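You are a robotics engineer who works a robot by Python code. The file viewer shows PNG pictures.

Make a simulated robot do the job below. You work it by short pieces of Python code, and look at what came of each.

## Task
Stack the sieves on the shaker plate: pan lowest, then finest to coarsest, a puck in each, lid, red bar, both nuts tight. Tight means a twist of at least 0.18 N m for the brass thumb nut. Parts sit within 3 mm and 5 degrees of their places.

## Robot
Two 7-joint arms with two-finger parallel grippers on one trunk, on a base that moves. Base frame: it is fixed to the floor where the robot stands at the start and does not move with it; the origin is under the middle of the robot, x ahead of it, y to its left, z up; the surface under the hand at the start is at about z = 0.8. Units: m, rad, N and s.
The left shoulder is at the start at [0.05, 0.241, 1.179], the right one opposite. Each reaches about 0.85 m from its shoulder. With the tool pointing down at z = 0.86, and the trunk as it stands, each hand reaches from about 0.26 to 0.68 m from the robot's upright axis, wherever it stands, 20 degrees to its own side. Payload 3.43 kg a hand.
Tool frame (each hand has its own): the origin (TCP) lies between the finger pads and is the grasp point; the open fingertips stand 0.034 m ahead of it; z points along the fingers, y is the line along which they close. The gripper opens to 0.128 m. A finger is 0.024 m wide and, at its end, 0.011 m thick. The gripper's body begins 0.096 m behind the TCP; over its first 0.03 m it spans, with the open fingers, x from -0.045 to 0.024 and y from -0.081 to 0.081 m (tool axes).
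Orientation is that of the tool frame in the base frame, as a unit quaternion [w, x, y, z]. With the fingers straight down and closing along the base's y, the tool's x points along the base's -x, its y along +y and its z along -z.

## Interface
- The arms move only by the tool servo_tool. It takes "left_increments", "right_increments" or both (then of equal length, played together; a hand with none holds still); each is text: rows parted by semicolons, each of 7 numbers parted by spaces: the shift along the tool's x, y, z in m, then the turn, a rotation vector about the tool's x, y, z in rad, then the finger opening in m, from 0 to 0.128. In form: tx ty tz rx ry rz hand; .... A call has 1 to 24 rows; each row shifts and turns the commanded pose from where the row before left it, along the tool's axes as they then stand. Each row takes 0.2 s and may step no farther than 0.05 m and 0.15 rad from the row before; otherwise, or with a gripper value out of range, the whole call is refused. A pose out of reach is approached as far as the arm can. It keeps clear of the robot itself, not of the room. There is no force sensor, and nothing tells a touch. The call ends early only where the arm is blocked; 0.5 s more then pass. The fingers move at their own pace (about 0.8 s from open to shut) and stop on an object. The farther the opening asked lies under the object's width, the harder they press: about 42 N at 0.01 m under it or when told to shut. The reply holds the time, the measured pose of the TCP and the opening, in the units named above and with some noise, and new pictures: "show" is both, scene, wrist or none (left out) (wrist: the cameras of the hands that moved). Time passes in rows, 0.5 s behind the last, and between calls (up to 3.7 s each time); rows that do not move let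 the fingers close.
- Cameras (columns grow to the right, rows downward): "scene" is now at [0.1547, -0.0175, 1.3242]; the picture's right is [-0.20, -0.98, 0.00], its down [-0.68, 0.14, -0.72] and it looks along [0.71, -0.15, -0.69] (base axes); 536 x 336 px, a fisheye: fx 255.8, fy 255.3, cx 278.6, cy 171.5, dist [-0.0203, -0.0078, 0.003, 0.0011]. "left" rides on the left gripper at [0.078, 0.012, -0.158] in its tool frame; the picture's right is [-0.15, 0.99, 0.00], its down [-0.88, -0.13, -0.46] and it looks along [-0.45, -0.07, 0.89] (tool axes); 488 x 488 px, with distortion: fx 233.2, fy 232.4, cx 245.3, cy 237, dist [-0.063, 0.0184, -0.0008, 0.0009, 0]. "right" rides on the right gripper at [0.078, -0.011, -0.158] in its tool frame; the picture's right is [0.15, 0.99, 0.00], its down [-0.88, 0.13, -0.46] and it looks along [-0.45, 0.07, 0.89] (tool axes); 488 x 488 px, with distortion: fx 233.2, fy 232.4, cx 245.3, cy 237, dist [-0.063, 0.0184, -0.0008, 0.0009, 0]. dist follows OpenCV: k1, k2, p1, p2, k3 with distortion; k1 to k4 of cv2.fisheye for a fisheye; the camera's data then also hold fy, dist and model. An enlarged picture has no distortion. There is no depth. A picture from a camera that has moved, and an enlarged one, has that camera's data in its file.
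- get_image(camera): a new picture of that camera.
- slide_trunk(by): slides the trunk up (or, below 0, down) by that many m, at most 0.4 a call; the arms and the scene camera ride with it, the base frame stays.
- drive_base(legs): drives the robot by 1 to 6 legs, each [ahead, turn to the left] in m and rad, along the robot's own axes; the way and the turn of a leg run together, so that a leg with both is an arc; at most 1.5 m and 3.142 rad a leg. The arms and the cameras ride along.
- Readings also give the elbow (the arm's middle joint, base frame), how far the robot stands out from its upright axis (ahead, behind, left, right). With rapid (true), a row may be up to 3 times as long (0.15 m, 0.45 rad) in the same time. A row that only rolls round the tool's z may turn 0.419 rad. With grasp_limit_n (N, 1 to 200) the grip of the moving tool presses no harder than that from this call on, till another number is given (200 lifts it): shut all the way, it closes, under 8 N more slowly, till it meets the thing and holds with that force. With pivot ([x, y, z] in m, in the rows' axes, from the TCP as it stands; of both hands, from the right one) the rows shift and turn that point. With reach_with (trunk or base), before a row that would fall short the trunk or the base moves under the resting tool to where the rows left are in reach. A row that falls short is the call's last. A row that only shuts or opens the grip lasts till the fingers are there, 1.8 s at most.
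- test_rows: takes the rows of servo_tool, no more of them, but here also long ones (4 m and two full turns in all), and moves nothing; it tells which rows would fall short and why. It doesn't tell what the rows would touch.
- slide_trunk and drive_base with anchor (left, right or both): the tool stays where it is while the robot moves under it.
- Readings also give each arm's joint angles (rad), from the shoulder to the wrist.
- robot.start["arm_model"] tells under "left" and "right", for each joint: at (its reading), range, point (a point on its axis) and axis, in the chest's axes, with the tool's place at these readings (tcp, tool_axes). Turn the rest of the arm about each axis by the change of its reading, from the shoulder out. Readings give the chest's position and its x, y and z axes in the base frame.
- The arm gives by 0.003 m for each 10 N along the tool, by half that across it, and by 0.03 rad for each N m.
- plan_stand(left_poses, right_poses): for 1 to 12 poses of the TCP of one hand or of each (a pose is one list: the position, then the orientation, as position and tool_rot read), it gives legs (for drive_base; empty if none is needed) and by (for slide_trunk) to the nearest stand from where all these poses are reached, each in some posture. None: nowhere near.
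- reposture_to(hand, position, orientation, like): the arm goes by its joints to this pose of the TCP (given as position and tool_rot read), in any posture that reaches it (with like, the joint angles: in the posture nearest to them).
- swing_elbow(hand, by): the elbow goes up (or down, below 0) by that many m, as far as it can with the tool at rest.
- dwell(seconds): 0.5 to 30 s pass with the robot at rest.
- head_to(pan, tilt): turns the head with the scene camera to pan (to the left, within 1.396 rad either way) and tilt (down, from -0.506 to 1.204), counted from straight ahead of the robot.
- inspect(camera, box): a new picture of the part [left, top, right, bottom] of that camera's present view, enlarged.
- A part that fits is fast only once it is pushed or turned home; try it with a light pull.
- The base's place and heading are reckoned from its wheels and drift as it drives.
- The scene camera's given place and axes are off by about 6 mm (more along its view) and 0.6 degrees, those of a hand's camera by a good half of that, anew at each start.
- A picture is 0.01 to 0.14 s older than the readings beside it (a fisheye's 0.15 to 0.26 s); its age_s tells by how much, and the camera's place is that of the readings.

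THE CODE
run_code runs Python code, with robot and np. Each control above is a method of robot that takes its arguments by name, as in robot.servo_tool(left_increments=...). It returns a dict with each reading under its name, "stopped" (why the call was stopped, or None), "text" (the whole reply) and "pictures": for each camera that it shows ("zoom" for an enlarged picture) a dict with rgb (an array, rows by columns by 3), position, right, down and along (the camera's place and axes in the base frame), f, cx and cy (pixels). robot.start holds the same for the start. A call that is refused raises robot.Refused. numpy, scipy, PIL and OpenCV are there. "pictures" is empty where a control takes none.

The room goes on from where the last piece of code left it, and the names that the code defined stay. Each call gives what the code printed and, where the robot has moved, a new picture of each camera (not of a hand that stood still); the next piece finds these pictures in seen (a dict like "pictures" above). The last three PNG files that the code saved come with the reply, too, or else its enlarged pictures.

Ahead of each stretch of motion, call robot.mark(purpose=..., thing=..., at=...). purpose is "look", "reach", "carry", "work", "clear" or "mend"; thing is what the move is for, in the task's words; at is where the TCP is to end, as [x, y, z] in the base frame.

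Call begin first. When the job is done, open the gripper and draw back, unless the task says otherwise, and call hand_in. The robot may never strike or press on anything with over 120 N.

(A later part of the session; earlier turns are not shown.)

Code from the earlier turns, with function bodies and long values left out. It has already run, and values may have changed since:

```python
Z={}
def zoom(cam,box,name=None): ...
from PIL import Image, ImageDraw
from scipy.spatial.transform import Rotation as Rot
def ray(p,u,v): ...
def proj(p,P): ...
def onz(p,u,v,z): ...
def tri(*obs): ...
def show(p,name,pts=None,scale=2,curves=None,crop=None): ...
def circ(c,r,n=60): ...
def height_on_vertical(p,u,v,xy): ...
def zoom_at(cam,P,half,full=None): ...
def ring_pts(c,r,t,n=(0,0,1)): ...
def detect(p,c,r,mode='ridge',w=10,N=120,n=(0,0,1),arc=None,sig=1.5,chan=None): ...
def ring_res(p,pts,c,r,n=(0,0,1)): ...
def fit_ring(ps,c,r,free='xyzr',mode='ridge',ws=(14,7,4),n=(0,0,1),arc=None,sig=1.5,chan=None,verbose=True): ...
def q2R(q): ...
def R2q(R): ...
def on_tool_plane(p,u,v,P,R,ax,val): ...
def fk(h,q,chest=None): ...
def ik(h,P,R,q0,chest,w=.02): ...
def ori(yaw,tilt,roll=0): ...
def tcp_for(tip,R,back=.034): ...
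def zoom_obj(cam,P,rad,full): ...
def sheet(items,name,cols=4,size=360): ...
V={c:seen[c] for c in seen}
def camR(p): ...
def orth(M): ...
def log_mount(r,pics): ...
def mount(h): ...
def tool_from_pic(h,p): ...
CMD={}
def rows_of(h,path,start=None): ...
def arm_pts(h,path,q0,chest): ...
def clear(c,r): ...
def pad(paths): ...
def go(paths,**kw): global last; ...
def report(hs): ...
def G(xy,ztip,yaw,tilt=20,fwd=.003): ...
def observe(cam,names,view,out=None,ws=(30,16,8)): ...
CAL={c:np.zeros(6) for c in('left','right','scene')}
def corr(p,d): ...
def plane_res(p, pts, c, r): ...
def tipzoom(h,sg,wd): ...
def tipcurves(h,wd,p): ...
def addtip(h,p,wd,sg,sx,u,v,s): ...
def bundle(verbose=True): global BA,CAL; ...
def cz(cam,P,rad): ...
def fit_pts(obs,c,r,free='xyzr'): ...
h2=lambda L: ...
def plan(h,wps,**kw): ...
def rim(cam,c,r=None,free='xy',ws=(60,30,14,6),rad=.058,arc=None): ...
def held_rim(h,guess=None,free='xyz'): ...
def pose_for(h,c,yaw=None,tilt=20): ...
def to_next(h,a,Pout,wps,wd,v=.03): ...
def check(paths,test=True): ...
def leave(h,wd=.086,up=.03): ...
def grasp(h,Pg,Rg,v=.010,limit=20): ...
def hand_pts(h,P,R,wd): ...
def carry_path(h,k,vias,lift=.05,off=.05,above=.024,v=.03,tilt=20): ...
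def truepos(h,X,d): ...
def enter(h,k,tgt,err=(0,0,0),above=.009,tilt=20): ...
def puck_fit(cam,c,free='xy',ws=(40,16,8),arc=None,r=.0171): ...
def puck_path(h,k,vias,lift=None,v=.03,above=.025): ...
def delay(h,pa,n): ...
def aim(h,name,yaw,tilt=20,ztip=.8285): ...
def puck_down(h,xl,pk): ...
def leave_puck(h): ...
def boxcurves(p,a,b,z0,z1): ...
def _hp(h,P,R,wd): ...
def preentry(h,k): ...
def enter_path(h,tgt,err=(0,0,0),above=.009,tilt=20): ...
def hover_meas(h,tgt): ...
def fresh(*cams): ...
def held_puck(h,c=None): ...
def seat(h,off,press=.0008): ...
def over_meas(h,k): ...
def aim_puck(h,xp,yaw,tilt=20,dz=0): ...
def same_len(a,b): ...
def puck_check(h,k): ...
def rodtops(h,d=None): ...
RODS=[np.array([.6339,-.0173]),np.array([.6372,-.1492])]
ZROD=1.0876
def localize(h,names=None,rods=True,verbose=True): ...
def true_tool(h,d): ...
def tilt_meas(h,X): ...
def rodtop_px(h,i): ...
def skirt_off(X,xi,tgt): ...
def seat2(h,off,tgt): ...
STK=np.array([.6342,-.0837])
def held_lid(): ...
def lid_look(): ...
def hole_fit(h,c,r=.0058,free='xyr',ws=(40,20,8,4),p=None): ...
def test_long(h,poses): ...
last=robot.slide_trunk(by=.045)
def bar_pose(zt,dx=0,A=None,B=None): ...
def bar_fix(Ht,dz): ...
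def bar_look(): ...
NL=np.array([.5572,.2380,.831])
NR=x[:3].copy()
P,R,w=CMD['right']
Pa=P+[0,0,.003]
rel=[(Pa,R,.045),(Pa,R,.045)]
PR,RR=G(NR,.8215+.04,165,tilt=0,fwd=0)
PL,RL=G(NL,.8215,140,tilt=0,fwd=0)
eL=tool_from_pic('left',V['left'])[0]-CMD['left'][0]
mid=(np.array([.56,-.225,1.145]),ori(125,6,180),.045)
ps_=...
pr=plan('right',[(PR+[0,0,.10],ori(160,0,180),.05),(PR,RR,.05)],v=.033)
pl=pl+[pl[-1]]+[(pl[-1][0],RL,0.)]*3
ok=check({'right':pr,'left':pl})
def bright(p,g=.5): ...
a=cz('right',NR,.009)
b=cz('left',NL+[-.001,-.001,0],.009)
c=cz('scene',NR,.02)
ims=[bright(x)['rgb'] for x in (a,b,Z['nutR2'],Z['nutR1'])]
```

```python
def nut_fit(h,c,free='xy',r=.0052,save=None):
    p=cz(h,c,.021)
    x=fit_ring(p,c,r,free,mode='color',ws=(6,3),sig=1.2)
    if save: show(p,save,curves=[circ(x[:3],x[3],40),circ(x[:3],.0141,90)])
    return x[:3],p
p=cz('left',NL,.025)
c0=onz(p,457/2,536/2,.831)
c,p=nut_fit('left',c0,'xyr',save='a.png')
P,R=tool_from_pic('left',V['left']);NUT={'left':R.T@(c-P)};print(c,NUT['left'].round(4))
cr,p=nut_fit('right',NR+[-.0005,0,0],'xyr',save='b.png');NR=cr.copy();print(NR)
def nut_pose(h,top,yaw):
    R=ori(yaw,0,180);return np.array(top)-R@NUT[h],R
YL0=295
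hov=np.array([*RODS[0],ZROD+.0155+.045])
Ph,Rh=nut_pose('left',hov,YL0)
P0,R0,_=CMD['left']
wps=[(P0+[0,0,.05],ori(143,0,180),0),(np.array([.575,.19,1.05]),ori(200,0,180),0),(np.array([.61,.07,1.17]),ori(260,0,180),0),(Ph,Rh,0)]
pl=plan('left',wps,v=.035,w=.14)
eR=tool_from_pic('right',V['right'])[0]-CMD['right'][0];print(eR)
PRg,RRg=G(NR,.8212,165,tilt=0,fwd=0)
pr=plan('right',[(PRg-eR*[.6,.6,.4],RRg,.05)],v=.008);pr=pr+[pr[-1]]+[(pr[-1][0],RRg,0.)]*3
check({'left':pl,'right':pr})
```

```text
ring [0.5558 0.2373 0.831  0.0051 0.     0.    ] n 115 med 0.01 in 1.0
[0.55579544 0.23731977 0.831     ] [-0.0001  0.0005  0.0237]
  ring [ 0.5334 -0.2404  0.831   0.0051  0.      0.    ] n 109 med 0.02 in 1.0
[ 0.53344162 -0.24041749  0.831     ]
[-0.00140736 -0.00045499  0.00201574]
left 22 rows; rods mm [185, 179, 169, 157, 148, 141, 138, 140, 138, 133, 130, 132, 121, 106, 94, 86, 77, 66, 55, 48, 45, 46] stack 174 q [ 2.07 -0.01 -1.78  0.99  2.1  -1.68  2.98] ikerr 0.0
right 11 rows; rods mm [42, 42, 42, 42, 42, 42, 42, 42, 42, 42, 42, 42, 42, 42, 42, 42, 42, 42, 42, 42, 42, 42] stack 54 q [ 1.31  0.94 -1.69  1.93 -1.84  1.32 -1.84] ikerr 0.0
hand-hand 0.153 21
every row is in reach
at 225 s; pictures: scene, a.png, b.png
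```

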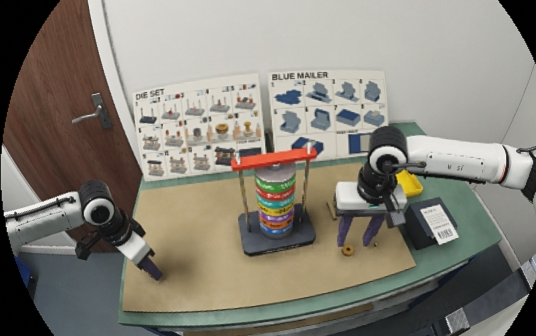

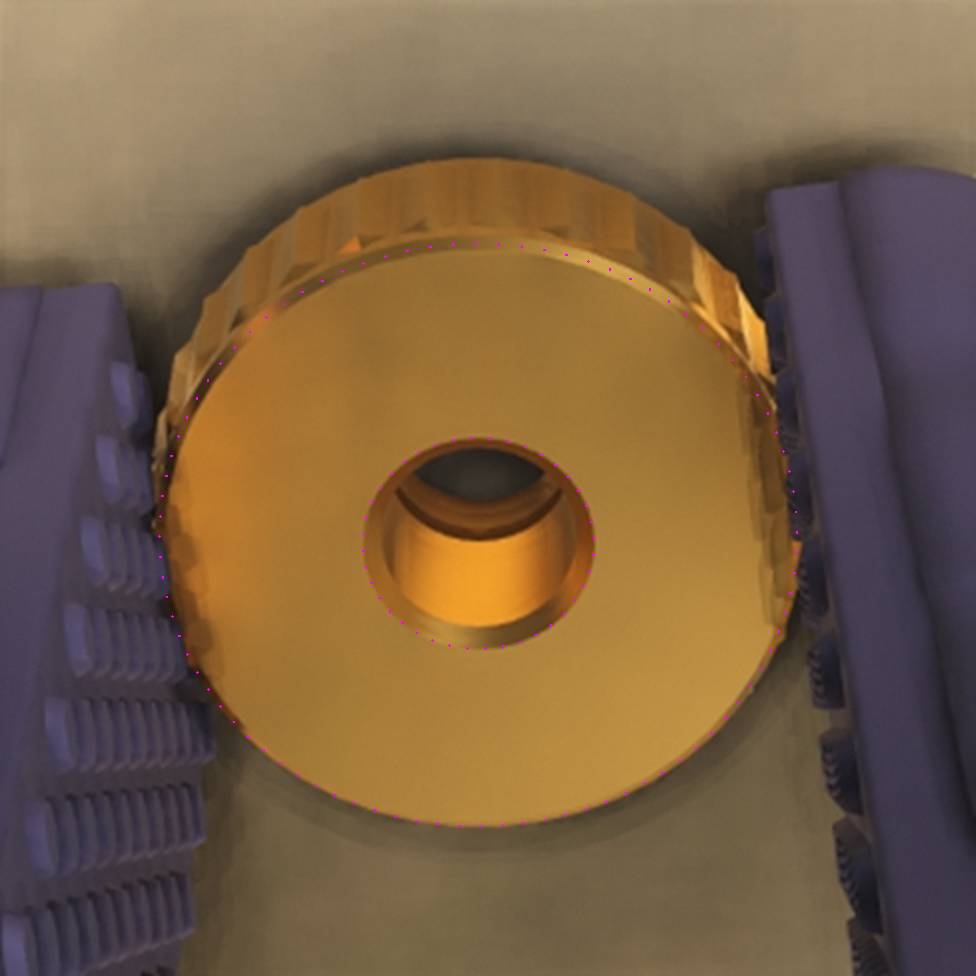

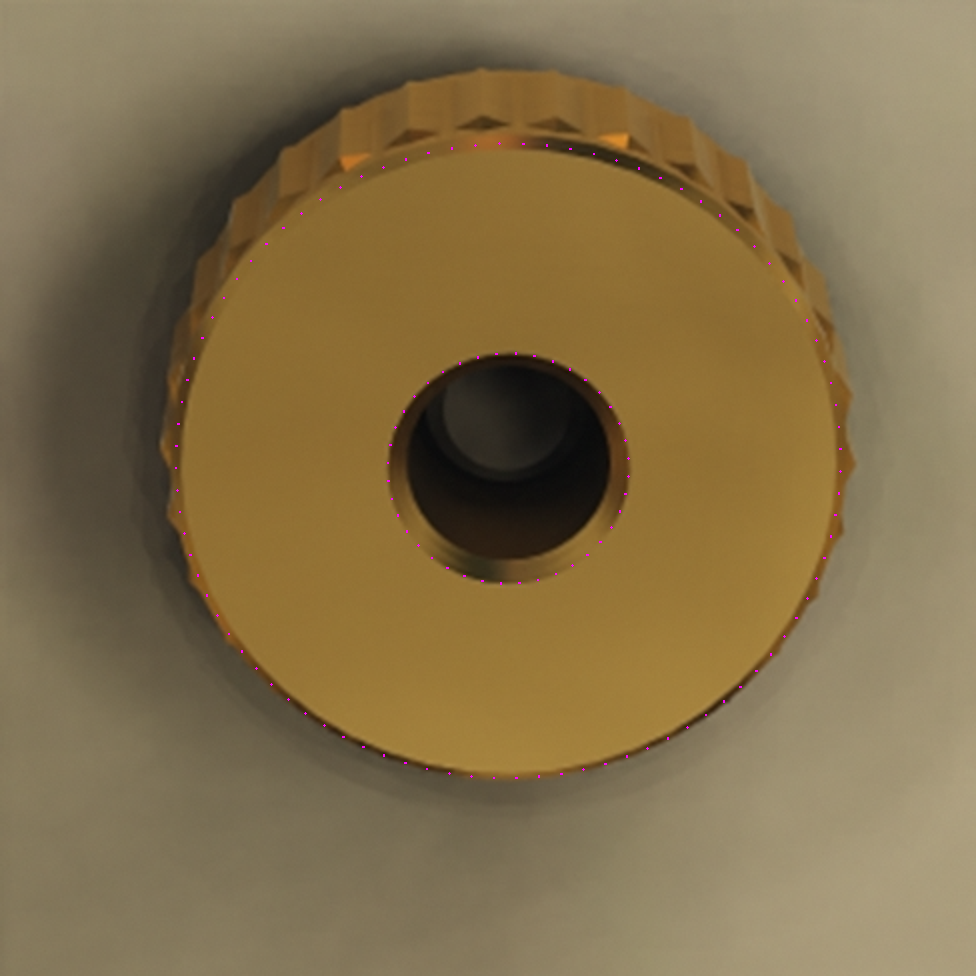

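```python
YL0=280
Ph,Rh=nut_pose('left',hov,YL0)
wps=[(P0+[0,0,.05],ori(143,0,180),0),(np.array([.575,.19,1.05]),ori(195,0,180),0),(np.array([.61,.07,1.168]),ori(250,0,180),0),(Ph,Rh,0)]
pl=plan('left',wps,v=.035,w=.14)
if check({'left':pl}):
    robot.mark(purpose='carry',thing='left brass thumb nut',at=[float(x) for x in Ph])
    go({'left':pl})
    fresh('scene','left')
    P,R=tool_from_pic('left',V['left']);c=P+R@NUT['left']
    p=cz('left',c+[0,0,-.015],.035);Z['t1']=p;show(p,'a.png',curves=[circ(c,.0051,40),circ([*RODS[0],ZROD],.003,30)])
    ps=cz('scene',[*RODS[0],1.115],.05);Z['t2']=ps;show(ps,'b.png',curves=[circ(c,.0141,40),circ([*RODS[0],ZROD],.003,30)])
    print(last['text'])
```

```text
left 20 rows; rods mm [185, 179, 168, 156, 146, 138, 136, 139, 135, 130, 129, 120, 104, 90, 80, 68, 55, 47, 45, 46] stack 173 q [ 1.99  0.   -1.64  0.99  1.96 -1.74  2.76] ikerr 0.0
hand-hand 0.15 19
every row is in reach
left t 230.5 P [ 0.6325 -0.0168  1.1732] err mm [-1.8  0.5  1.4] rot deg [-0.03 -0.48 -0.11] w 0.0281 q [ 1.98  0.02 -1.6   1.02  1.92 -1.75  2.78]
chest [0.1287, -0.0002, 1.2223] [0.1313, -0.0009, 0.005]
time_s: 230.5
left_position: [0.632, -0.0157, 1.1729]
left_tool_rot: [-0.002, 0.766, -0.643, 0.004]
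left_width: 0.0281
left_joint angles: [1.976, 0.016, -1.6, 1.021, 1.923, -1.754, 2.775]
left_elbow: [0.4669, 0.2254, 1.3451]
right_position: [0.5316, -0.2422, 0.8992]
right_tool_rot: [-0.003, 0.128, 0.992, -0.001]
right_width: 0.0497
right_joint angles: [1.391, 0.972, -1.653, 1.99, -1.756, 1.407, -1.847]
right_elbow: [0.3664, -0.4857, 1.1874]
left joints allow a turn about the tool's z of: [5.76, -0.175]
trunk travel left (down, up): [-0.395, 0.006]
robot x, y, heading: [0.1313, -0.0009, 0.005]
stands out: [0.571, 0.28, 0.294, 0.549]
chest position: [0.1287, -0.0002, 1.2223]
chest axes: [[1.0, 0.0018, 0.0], [-0.0018, 1.0, 0.0], [0.0, 0.0, 1.0]]
head pan, tilt: [-0.204, 0.763]
at 231 s; pictures: scene, left, a.png, b.png
```

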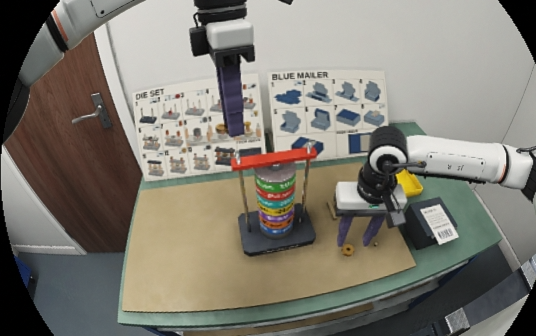

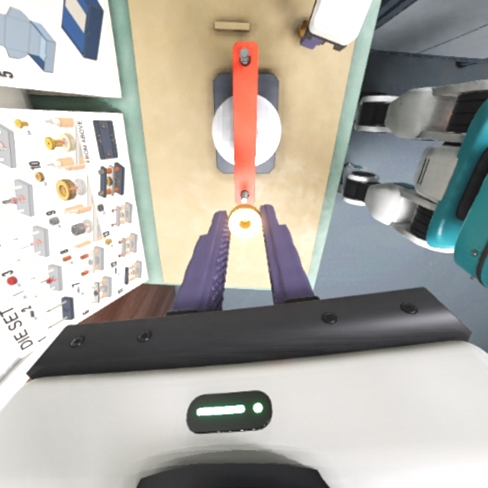

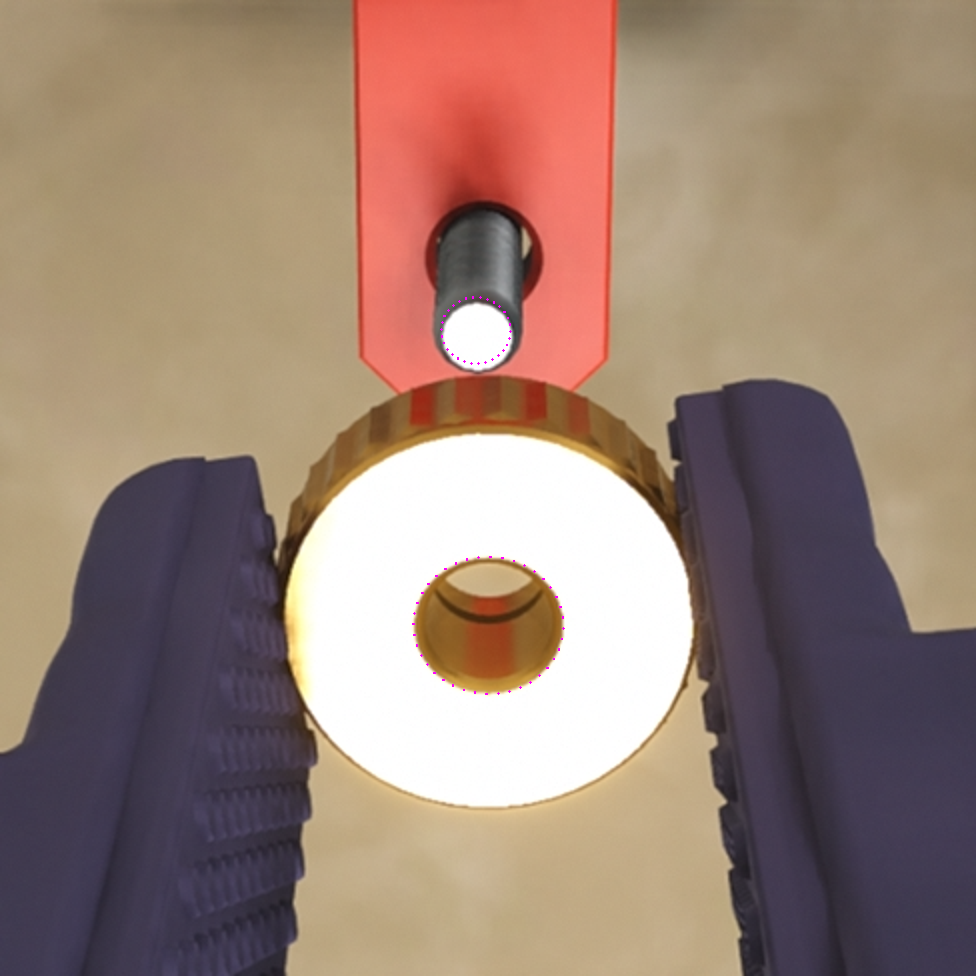

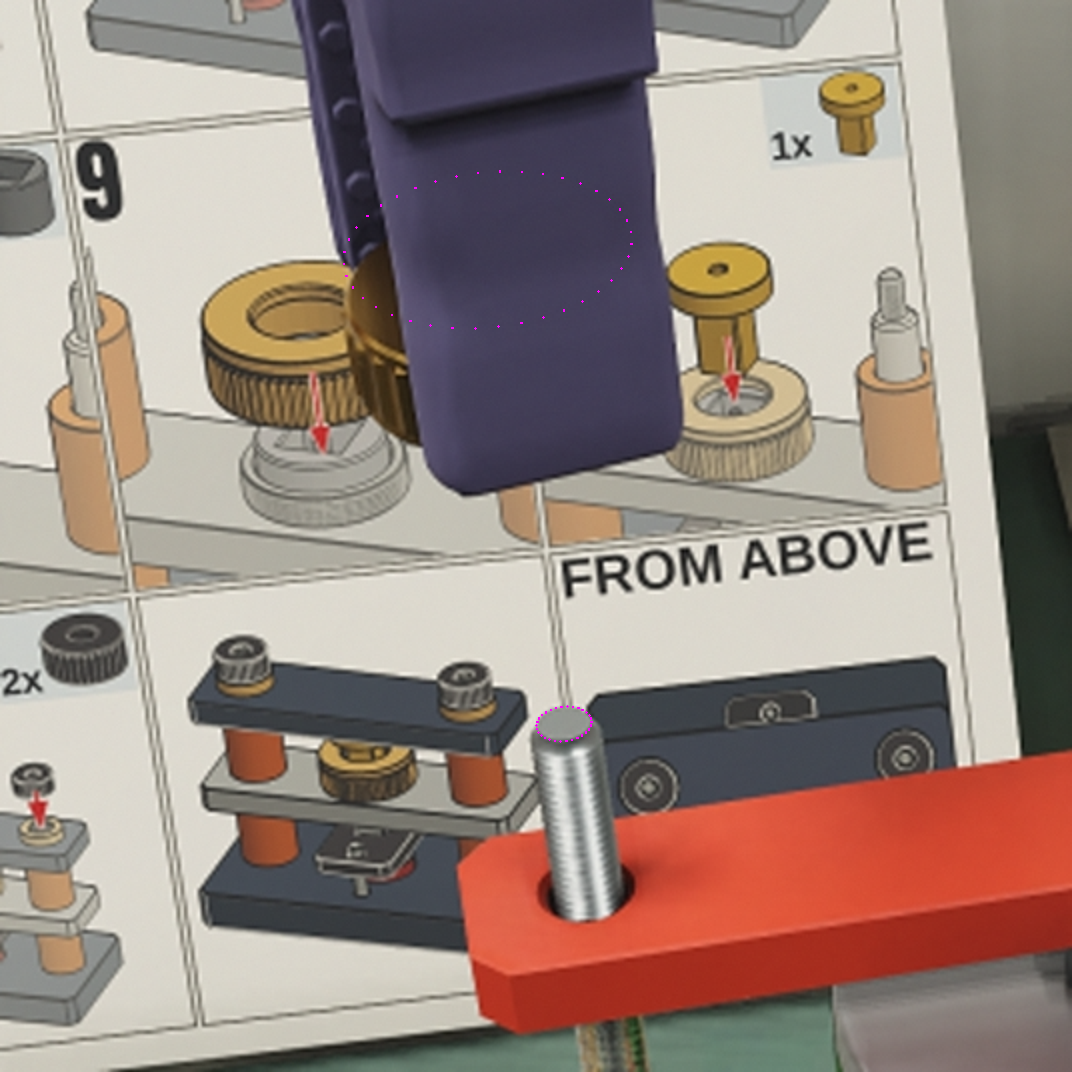

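```python
d=localize('left')
p=Z['t1']
P,R=tool_from_pic('left',V['left']);c=P+R@NUT['left']
x=fit_ring(p,c,.0050,'xyr',mode='color',ws=(5,3),sig=1.2)
print('nut in tool',(R.T@(x[:3]-P)*1e3).round(2))
rt=fit_ring(p,onz(p,477/2,337/2,ZROD),.0032,'xyr',mode='down',ws=(5,3),sig=1.2)
print('true nut',truepos('left',x[:3],d).round(4),'rod',RODS[0], 'reported nut',x[:3].round(4))
Pt,Rt=true_tool('left',d);print(Pt,np.degrees(Rot.from_matrix(Rt@CMD['left'][1].T).as_rotvec()))
ps=cz('scene',c+[0,.01,-.005],.02);tn=truepos('left',x[:3],d)
show(ps,'a.png',curves=[circ(tn-[0,0,.001],.015,90),circ(tn-[0,0,.0095],.015,90)])
```

```text
localized on [] [0, 1] [ 0.  -0.4  0.2] [ 0.03 -0.05  0.14] rms 0.36 rod res [-0.4  0.1  0.4 -0.1]
  ring [ 0.6323 -0.0168  1.1495  0.005   0.      0.    ] n 120 med 0.01 in 1.0
nut in tool [-0.04  0.44 23.72]
  ring [ 0.6338 -0.0168  1.0876  0.003   0.      0.    ] n 120 med 0.03 in 1.0
true nut [ 0.6324 -0.0172  1.1491] rod [ 0.6339 -0.0173] reported nut [ 0.6323 -0.0168  1.1495]
[ 0.63265878 -0.0171529   1.17279144] [-0.06386404 -0.46489645 -0.26435159]
at 231 s; pictures: a.png
```

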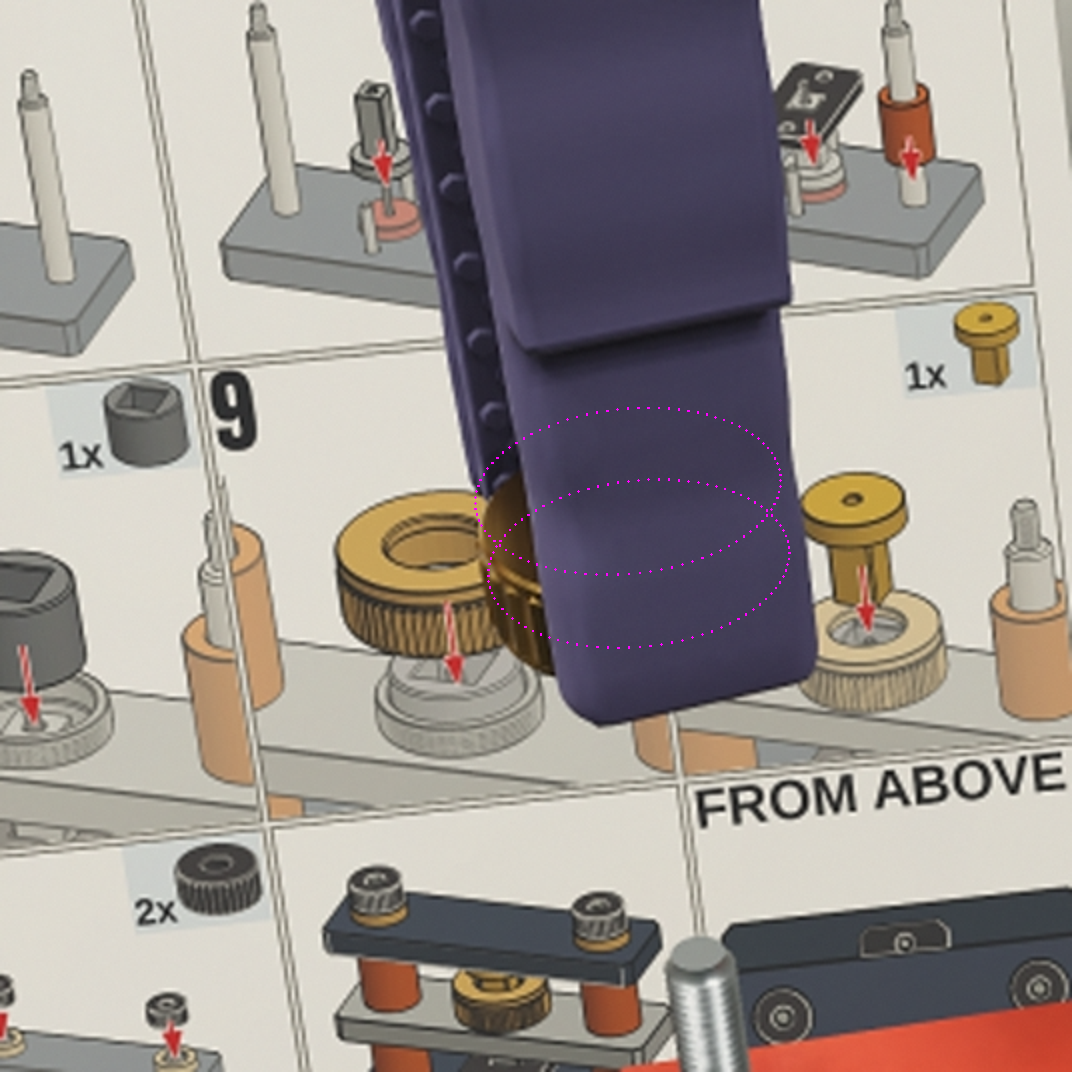

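```python
def finger_curves(P,R,w):
    cv=[]
    for s in(1,-1):
        for yy in (w/2,w/2+.0105):
            cv.append(np.array([P+R@[x,s*yy,.034] for x in np.linspace(-.012,.012,25)]))
            for xx in(-.012,.012): cv.append(np.array([P+R@[xx,s*yy,z] for z in np.linspace(0,.034,18)]))
    return cv
fresh('scene')
ps=cz('scene',c+[0,0,-.005],.02)
show(bright(ps,.6),'a.png',curves=finger_curves(Pt,Rt,.0295))
show(bright(ps,.6),'b.png')
pp=cz('left',c,.03);show(bright(pp,.7),'c.png',curves=finger_curves(P,R,.0295))
print(ps['position'],ps['along'],ps['f'])
```

```text
[ 0.2854499  -0.01948016  1.36597255] [ 0.70809443 -0.14337554 -0.69140852] 1999.5
at 231 s; pictures: a.png, b.png, c.png
```

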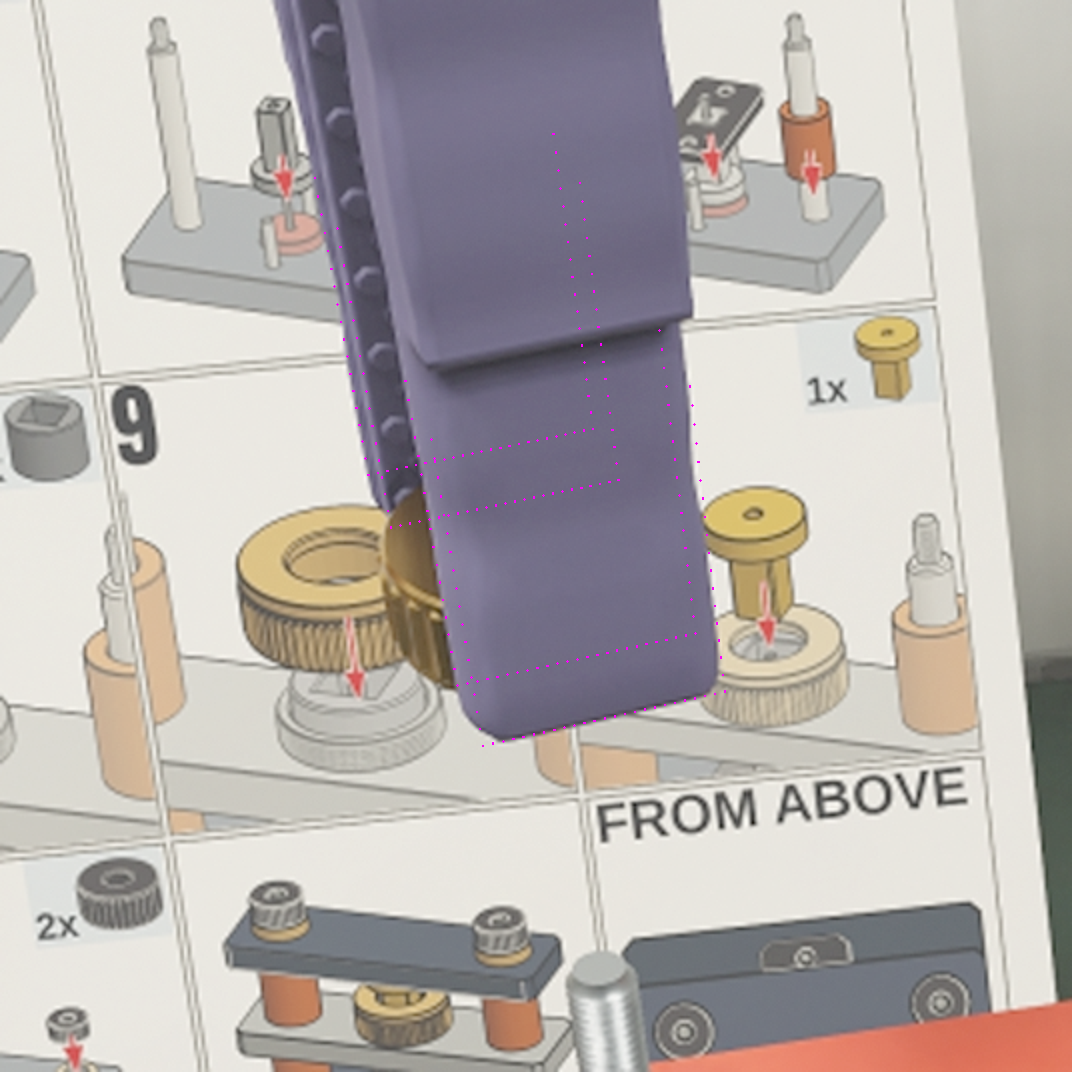

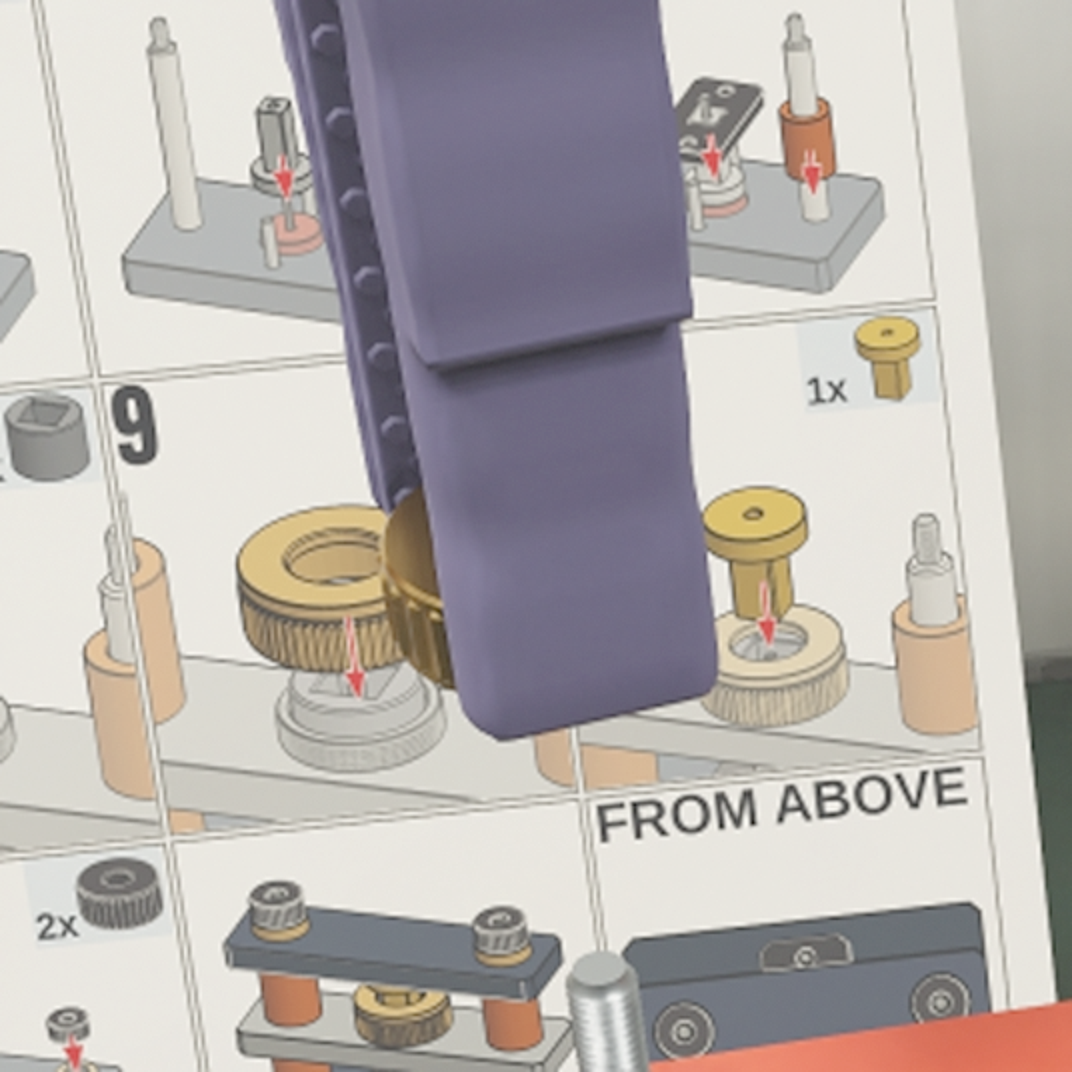

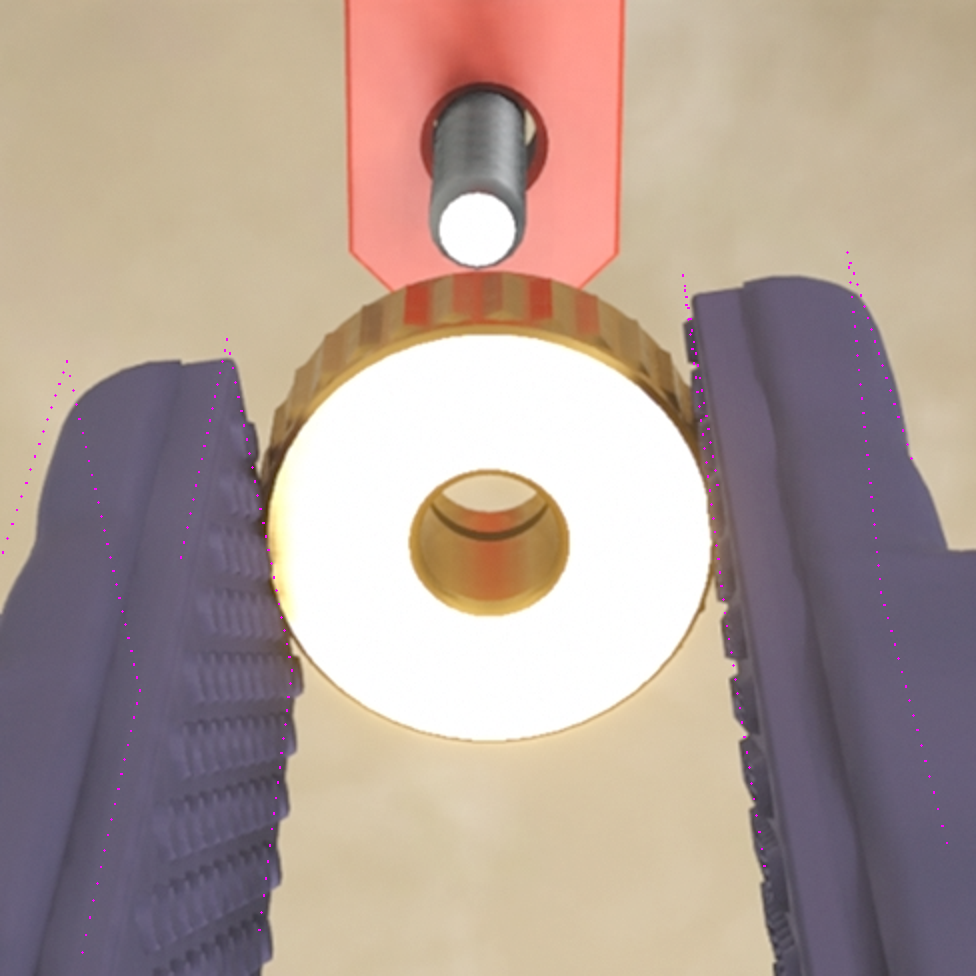

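```python
im=Image.fromarray(bright(ps,.6)['rgb']).crop((170,225,260,365)).resize((90*7,140*7),Image.BICUBIC);im.save('a.png')
cam=corr(V['left'],CAL['left'])['position']
out=[]
for dz in (0,.002,.004):
    s=(cam[2]-x[2]+dz)/(cam[2]-x[2]);cc=cam+(x[:3]-cam)*s
    print(dz,cc.round(4),R.T@(cc-P))
    q=ps.copy();q['rgb']=bright(ps,.6)['rgb']
    show(q,'t.png',scale=6,curves=[circ(cc,.0140*s,120),circ(cc-[0,0,.001],.0147*s,120),circ(cc-[0,0,.010],.0147*s,120)],crop=(170,225,235,365))
    out.append(np.array(Image.open('t.png')))
Image.fromarray(np.hstack(out)).save('b.png')
```

```text
0 [ 0.6323 -0.0168  1.1495] [-3.57043007e-05  4.41255572e-04  2.37194588e-02]
0.002 [ 0.6323 -0.0159  1.1475] [-0.00091804  0.00031065  0.02571879]
0.004 [ 0.6323 -0.015   1.1455] [-0.00180038  0.00018004  0.02771812]
at 231 s; pictures: a.png, t.png, b.png
```

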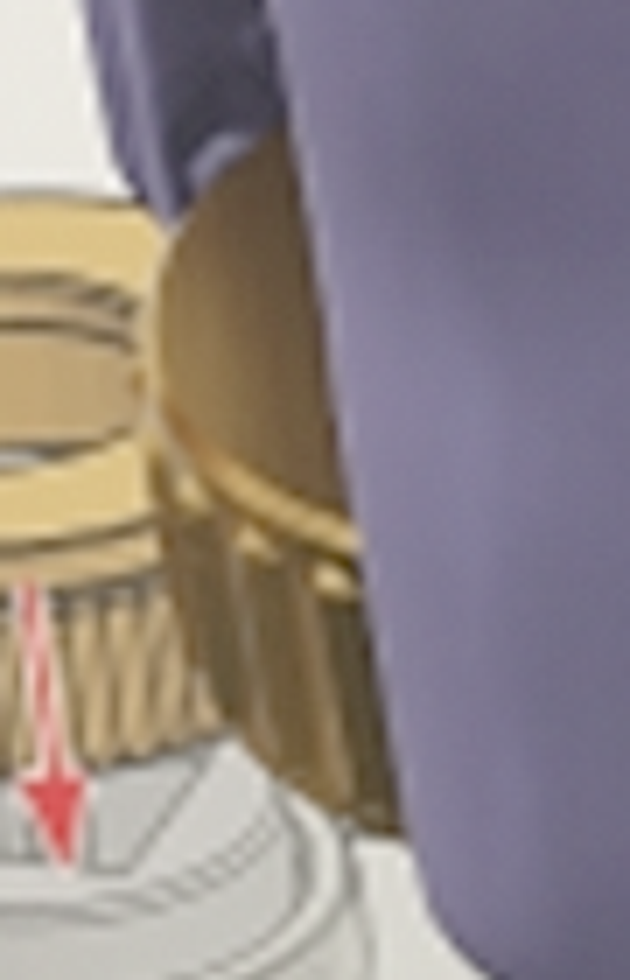

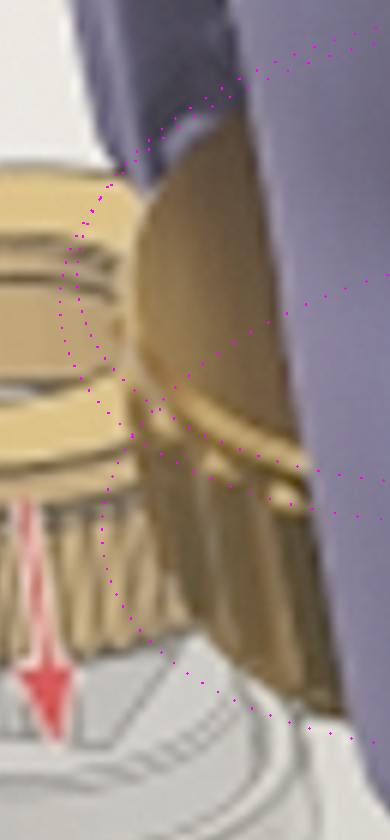

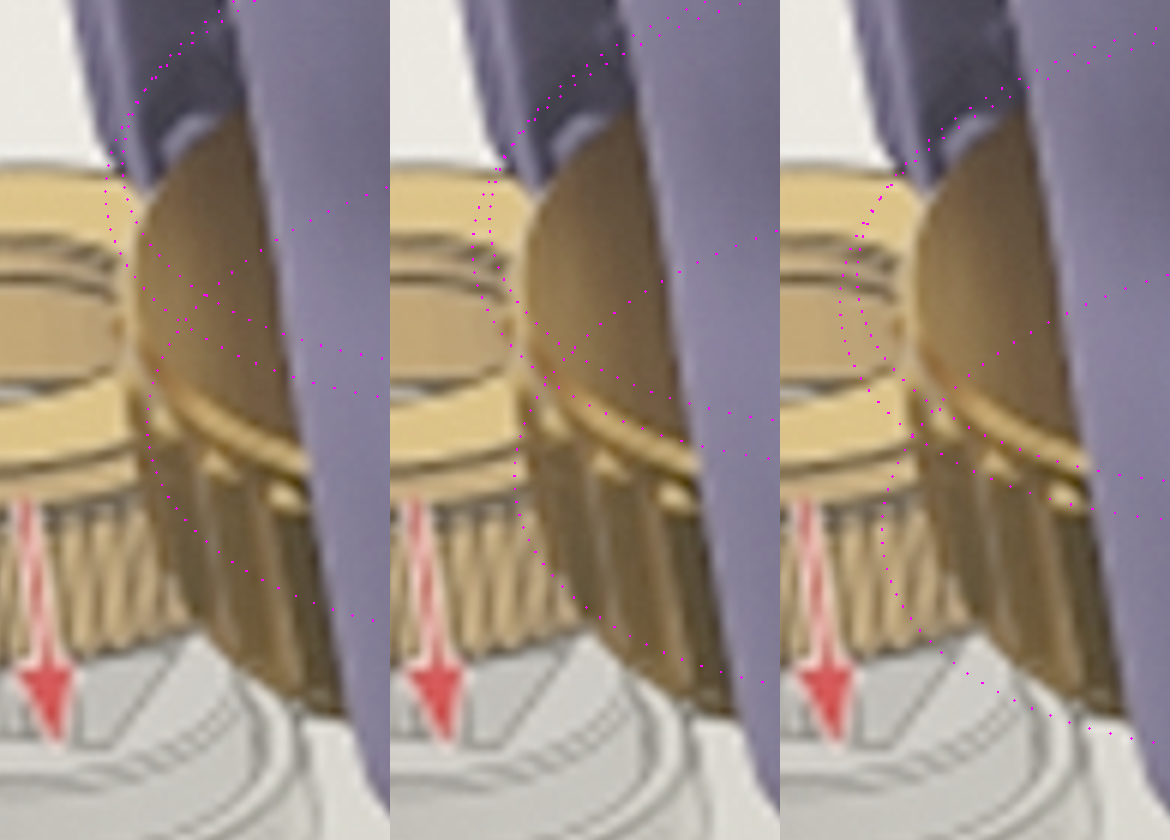

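```python
NUT['left']=np.array([-.0010,.0003,.0272]);NH=.012
Pc,Rc,_=CMD['left']
Rc2=Rot.from_rotvec(np.radians([0,.3,0])).as_matrix()@Rc
P1=Pc+[.0010,-.0007,-.040]
pl=plan('left',[(P1,Rc2,0)],v=.010)
robot.mark(purpose='carry',thing='left brass thumb nut',at=[float(x) for x in P1])
go({'left':pl+[pl[-1]]})
def nut_look(h,i,extra=()):
    fresh('scene',h)
    P,R=tool_from_pic(h,V[h]);c=P+R@NUT[h];print('nut top (reported)',c.round(4))
    ps=cz('scene',[*RODS[i],1.088],.025)
    show(bright(ps,.7),'a.png',curves=[circ(c,.0142,90),circ(c-[0,0,.010],.015,90),circ([*RODS[i],ZROD],.003,30)]+list(extra))
    p=cz(h,c+[0,0,-.008],.028)
    show(bright(p,.9),'b.png',curves=[circ([*RODS[i],ZROD],.003,30),circ([*RODS[i],1.0635],.0056,30)])
    return ps,p,c
ps,p,c=nut_look('left',0)
```

```text
left t 232.0 P [ 0.636  -0.0174  1.1321] err mm [0.6 0.6 0.3] rot deg [ 0.04 -0.26 -0.06] w 0.0281 q [ 1.92  0.03 -1.64  1.08  1.9  -1.68  2.8 ]
chest [0.1291, -0.0005, 1.2253] [0.1313, -0.0009, 0.005]
nut top (reported) [ 0.6355 -0.0164  1.1049]
at 232 s; pictures: scene, left, a.png, b.png
```

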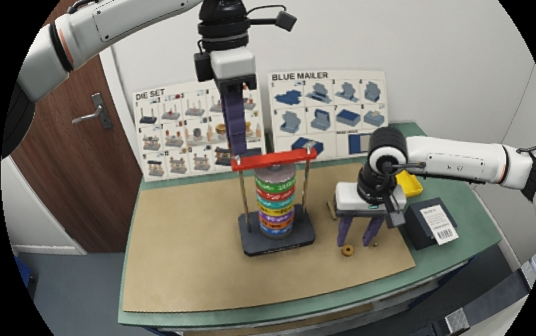

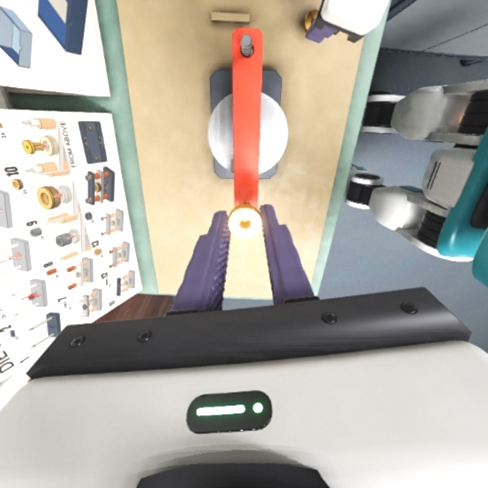

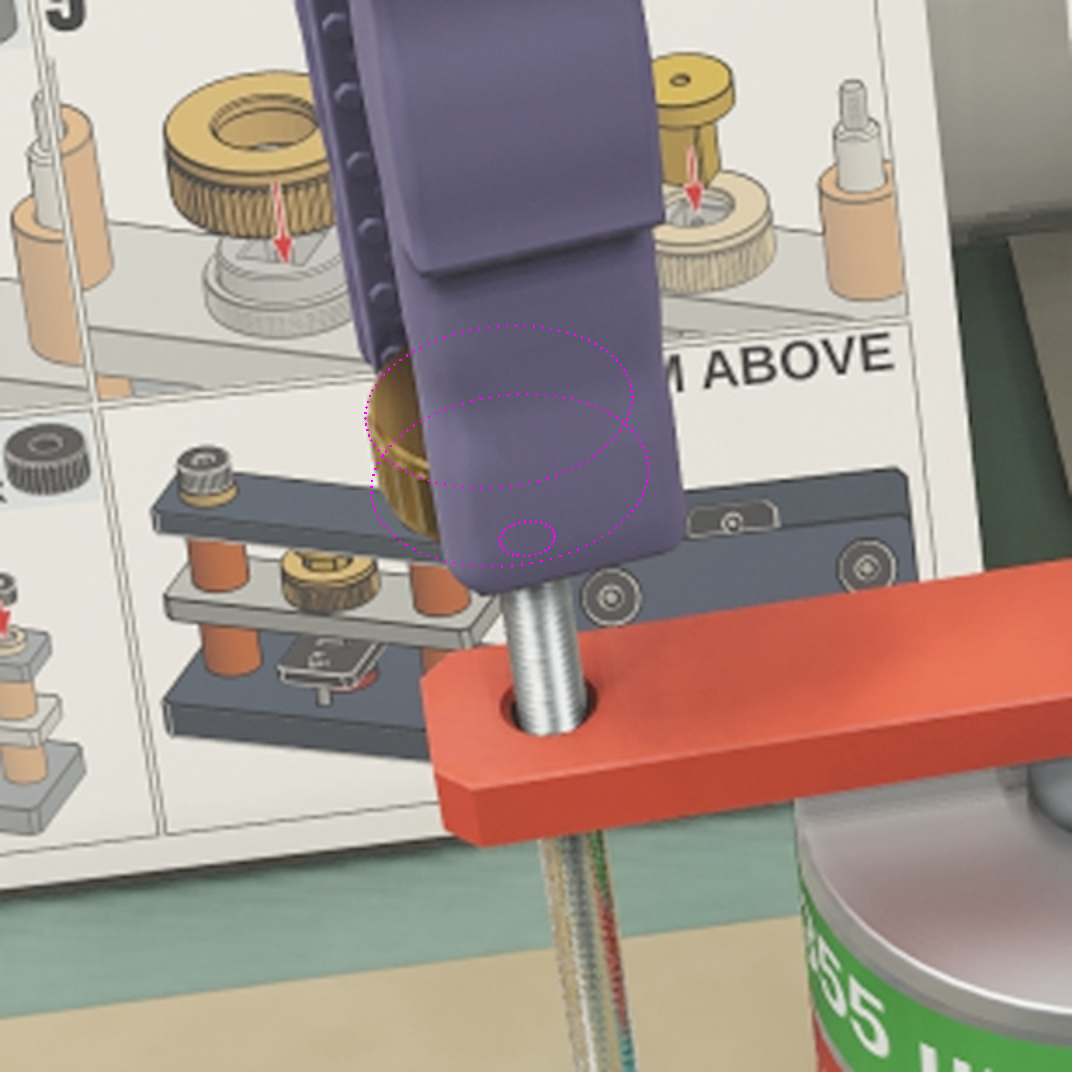

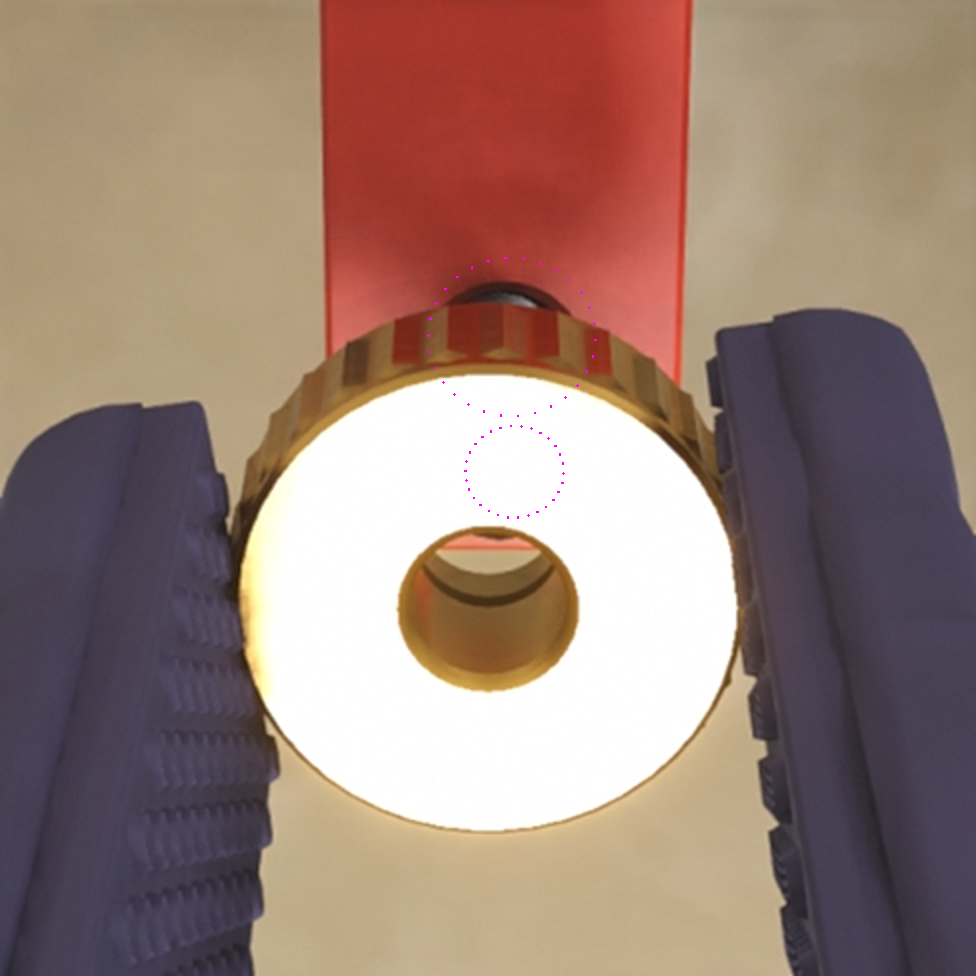

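```python
Pc,Rc,_=CMD['left']
P1=Pc+[-.0005,0,-.009]
pl=plan('left',[(P1,Rc,0)],v=.003)
robot.mark(purpose='carry',thing='left brass thumb nut',at=[float(x) for x in P1])
go({'left':pl+[pl[-1]]})
ps,p,c=nut_look('left',0)
```

```text
left t 233.4 P [ 0.6345 -0.0182  1.1242] err mm [-0.4 -0.2  1.4] rot deg [ 0.03 -0.38 -0.04] w 0.0281 q [ 1.9   0.04 -1.65  1.1   1.9  -1.66  2.81]
chest [0.129, -0.0005, 1.2253] [0.1313, -0.0009, 0.005]
nut top (reported) [ 0.6341 -0.0173  1.097 ]
at 233 s; pictures: scene, left, a.png, b.png
```

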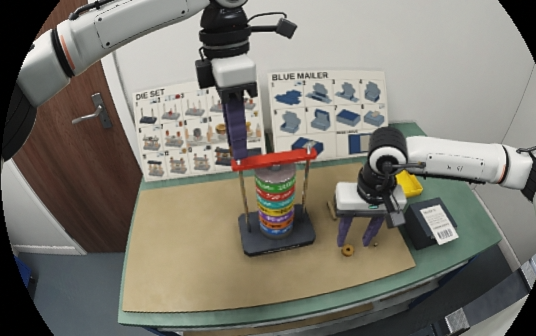

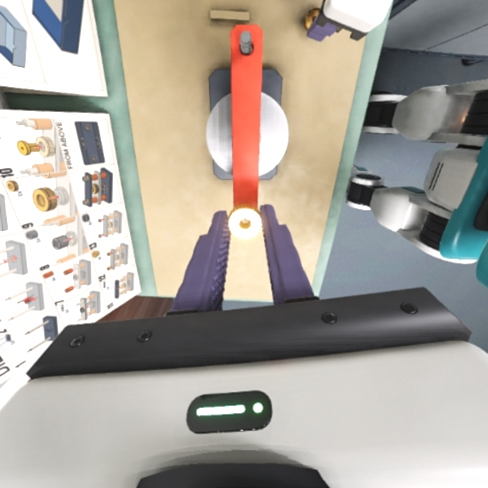

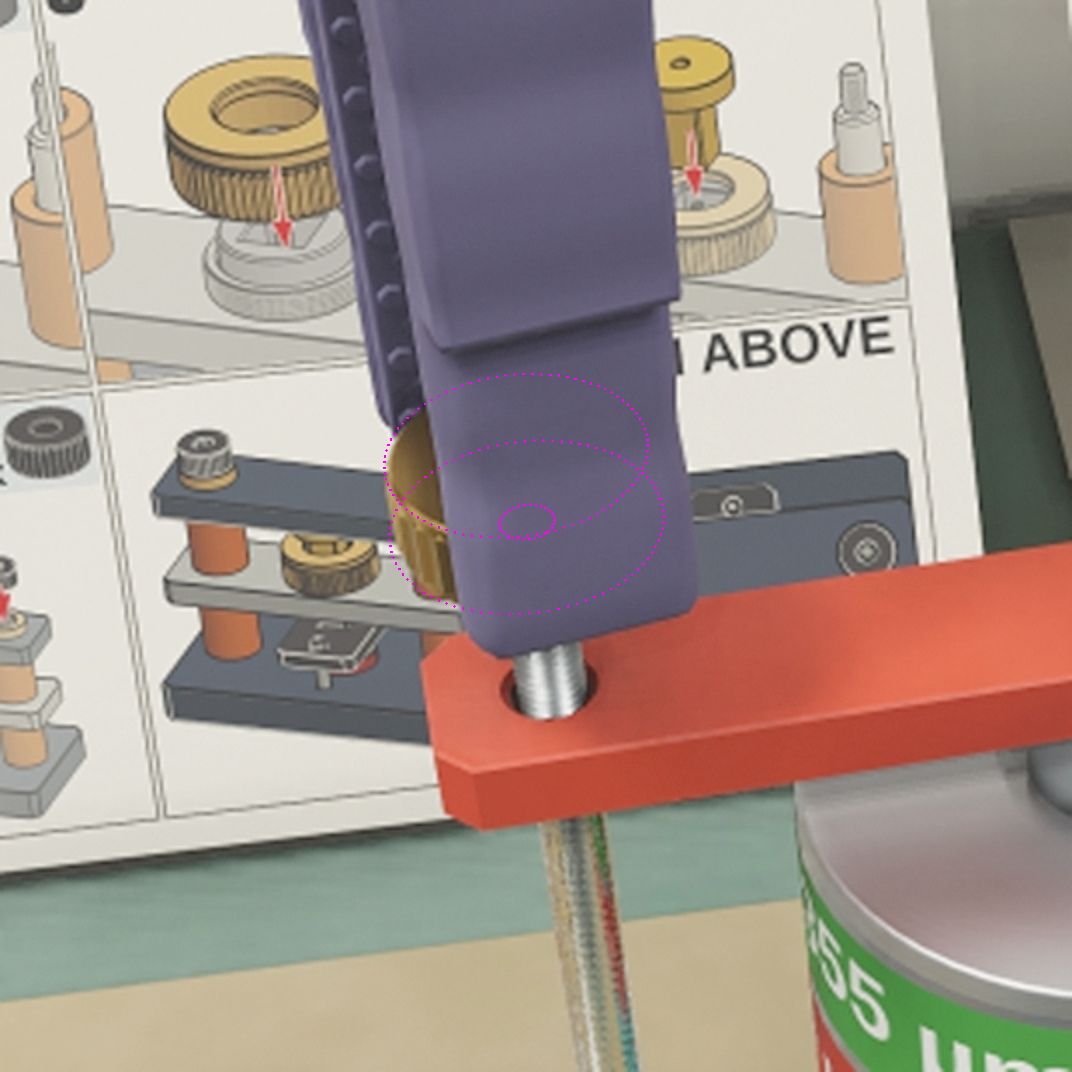

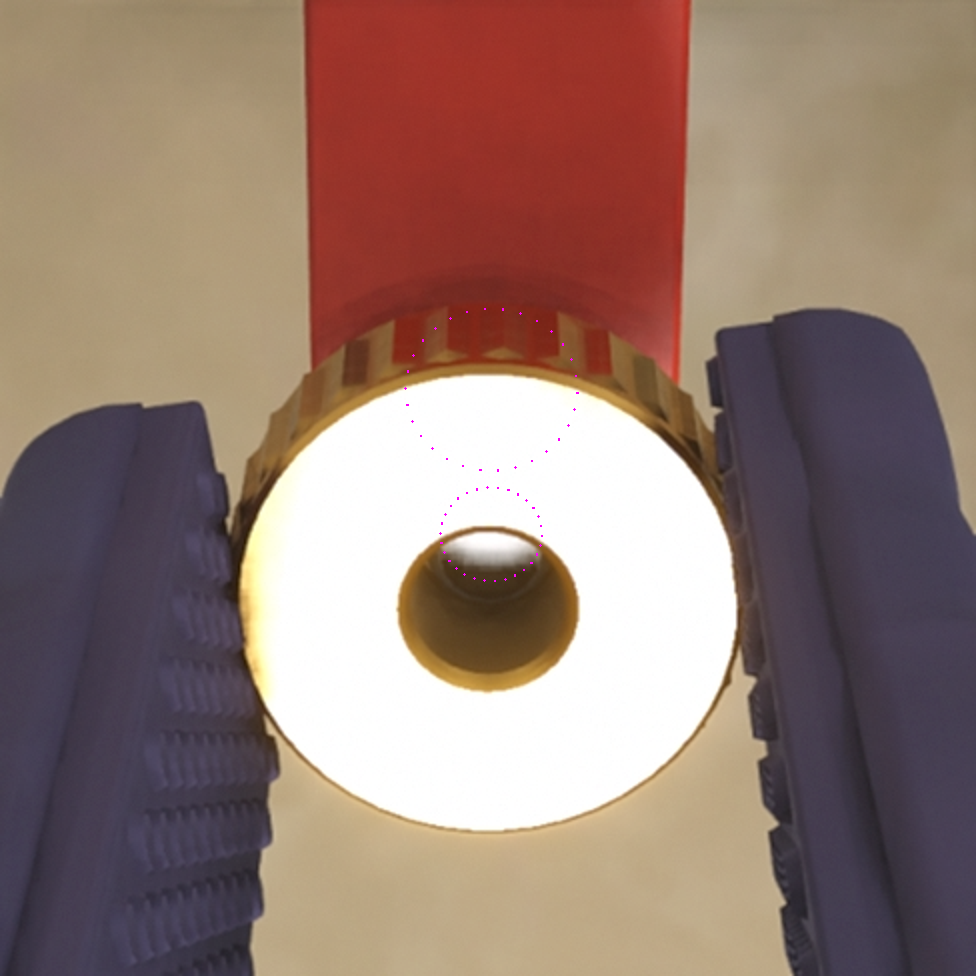

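```python
Pc,Rc,_=CMD['left']
P1=Pc+[0,0,-.003]
pl=plan('left',[(P1,Rc,0)],n=2)
robot.mark(purpose='carry',thing='left brass thumb nut',at=[float(x) for x in P1])
go({'left':pl+[pl[-1]]})
ps,p,c=nut_look('left',0)
```

```text
left t 234.1 P [ 0.6335 -0.0179  1.1206] err mm [-1.3  0.1  0.8] rot deg [-0.01 -0.34 -0.21] w 0.0281 q [ 1.9   0.04 -1.65  1.1   1.89 -1.66  2.81]
chest [0.129, -0.0004, 1.2253] [0.1313, -0.0009, 0.005]
nut top (reported) [ 0.6331 -0.017   1.0934]
at 234 s; pictures: scene, a.png, b.png
```

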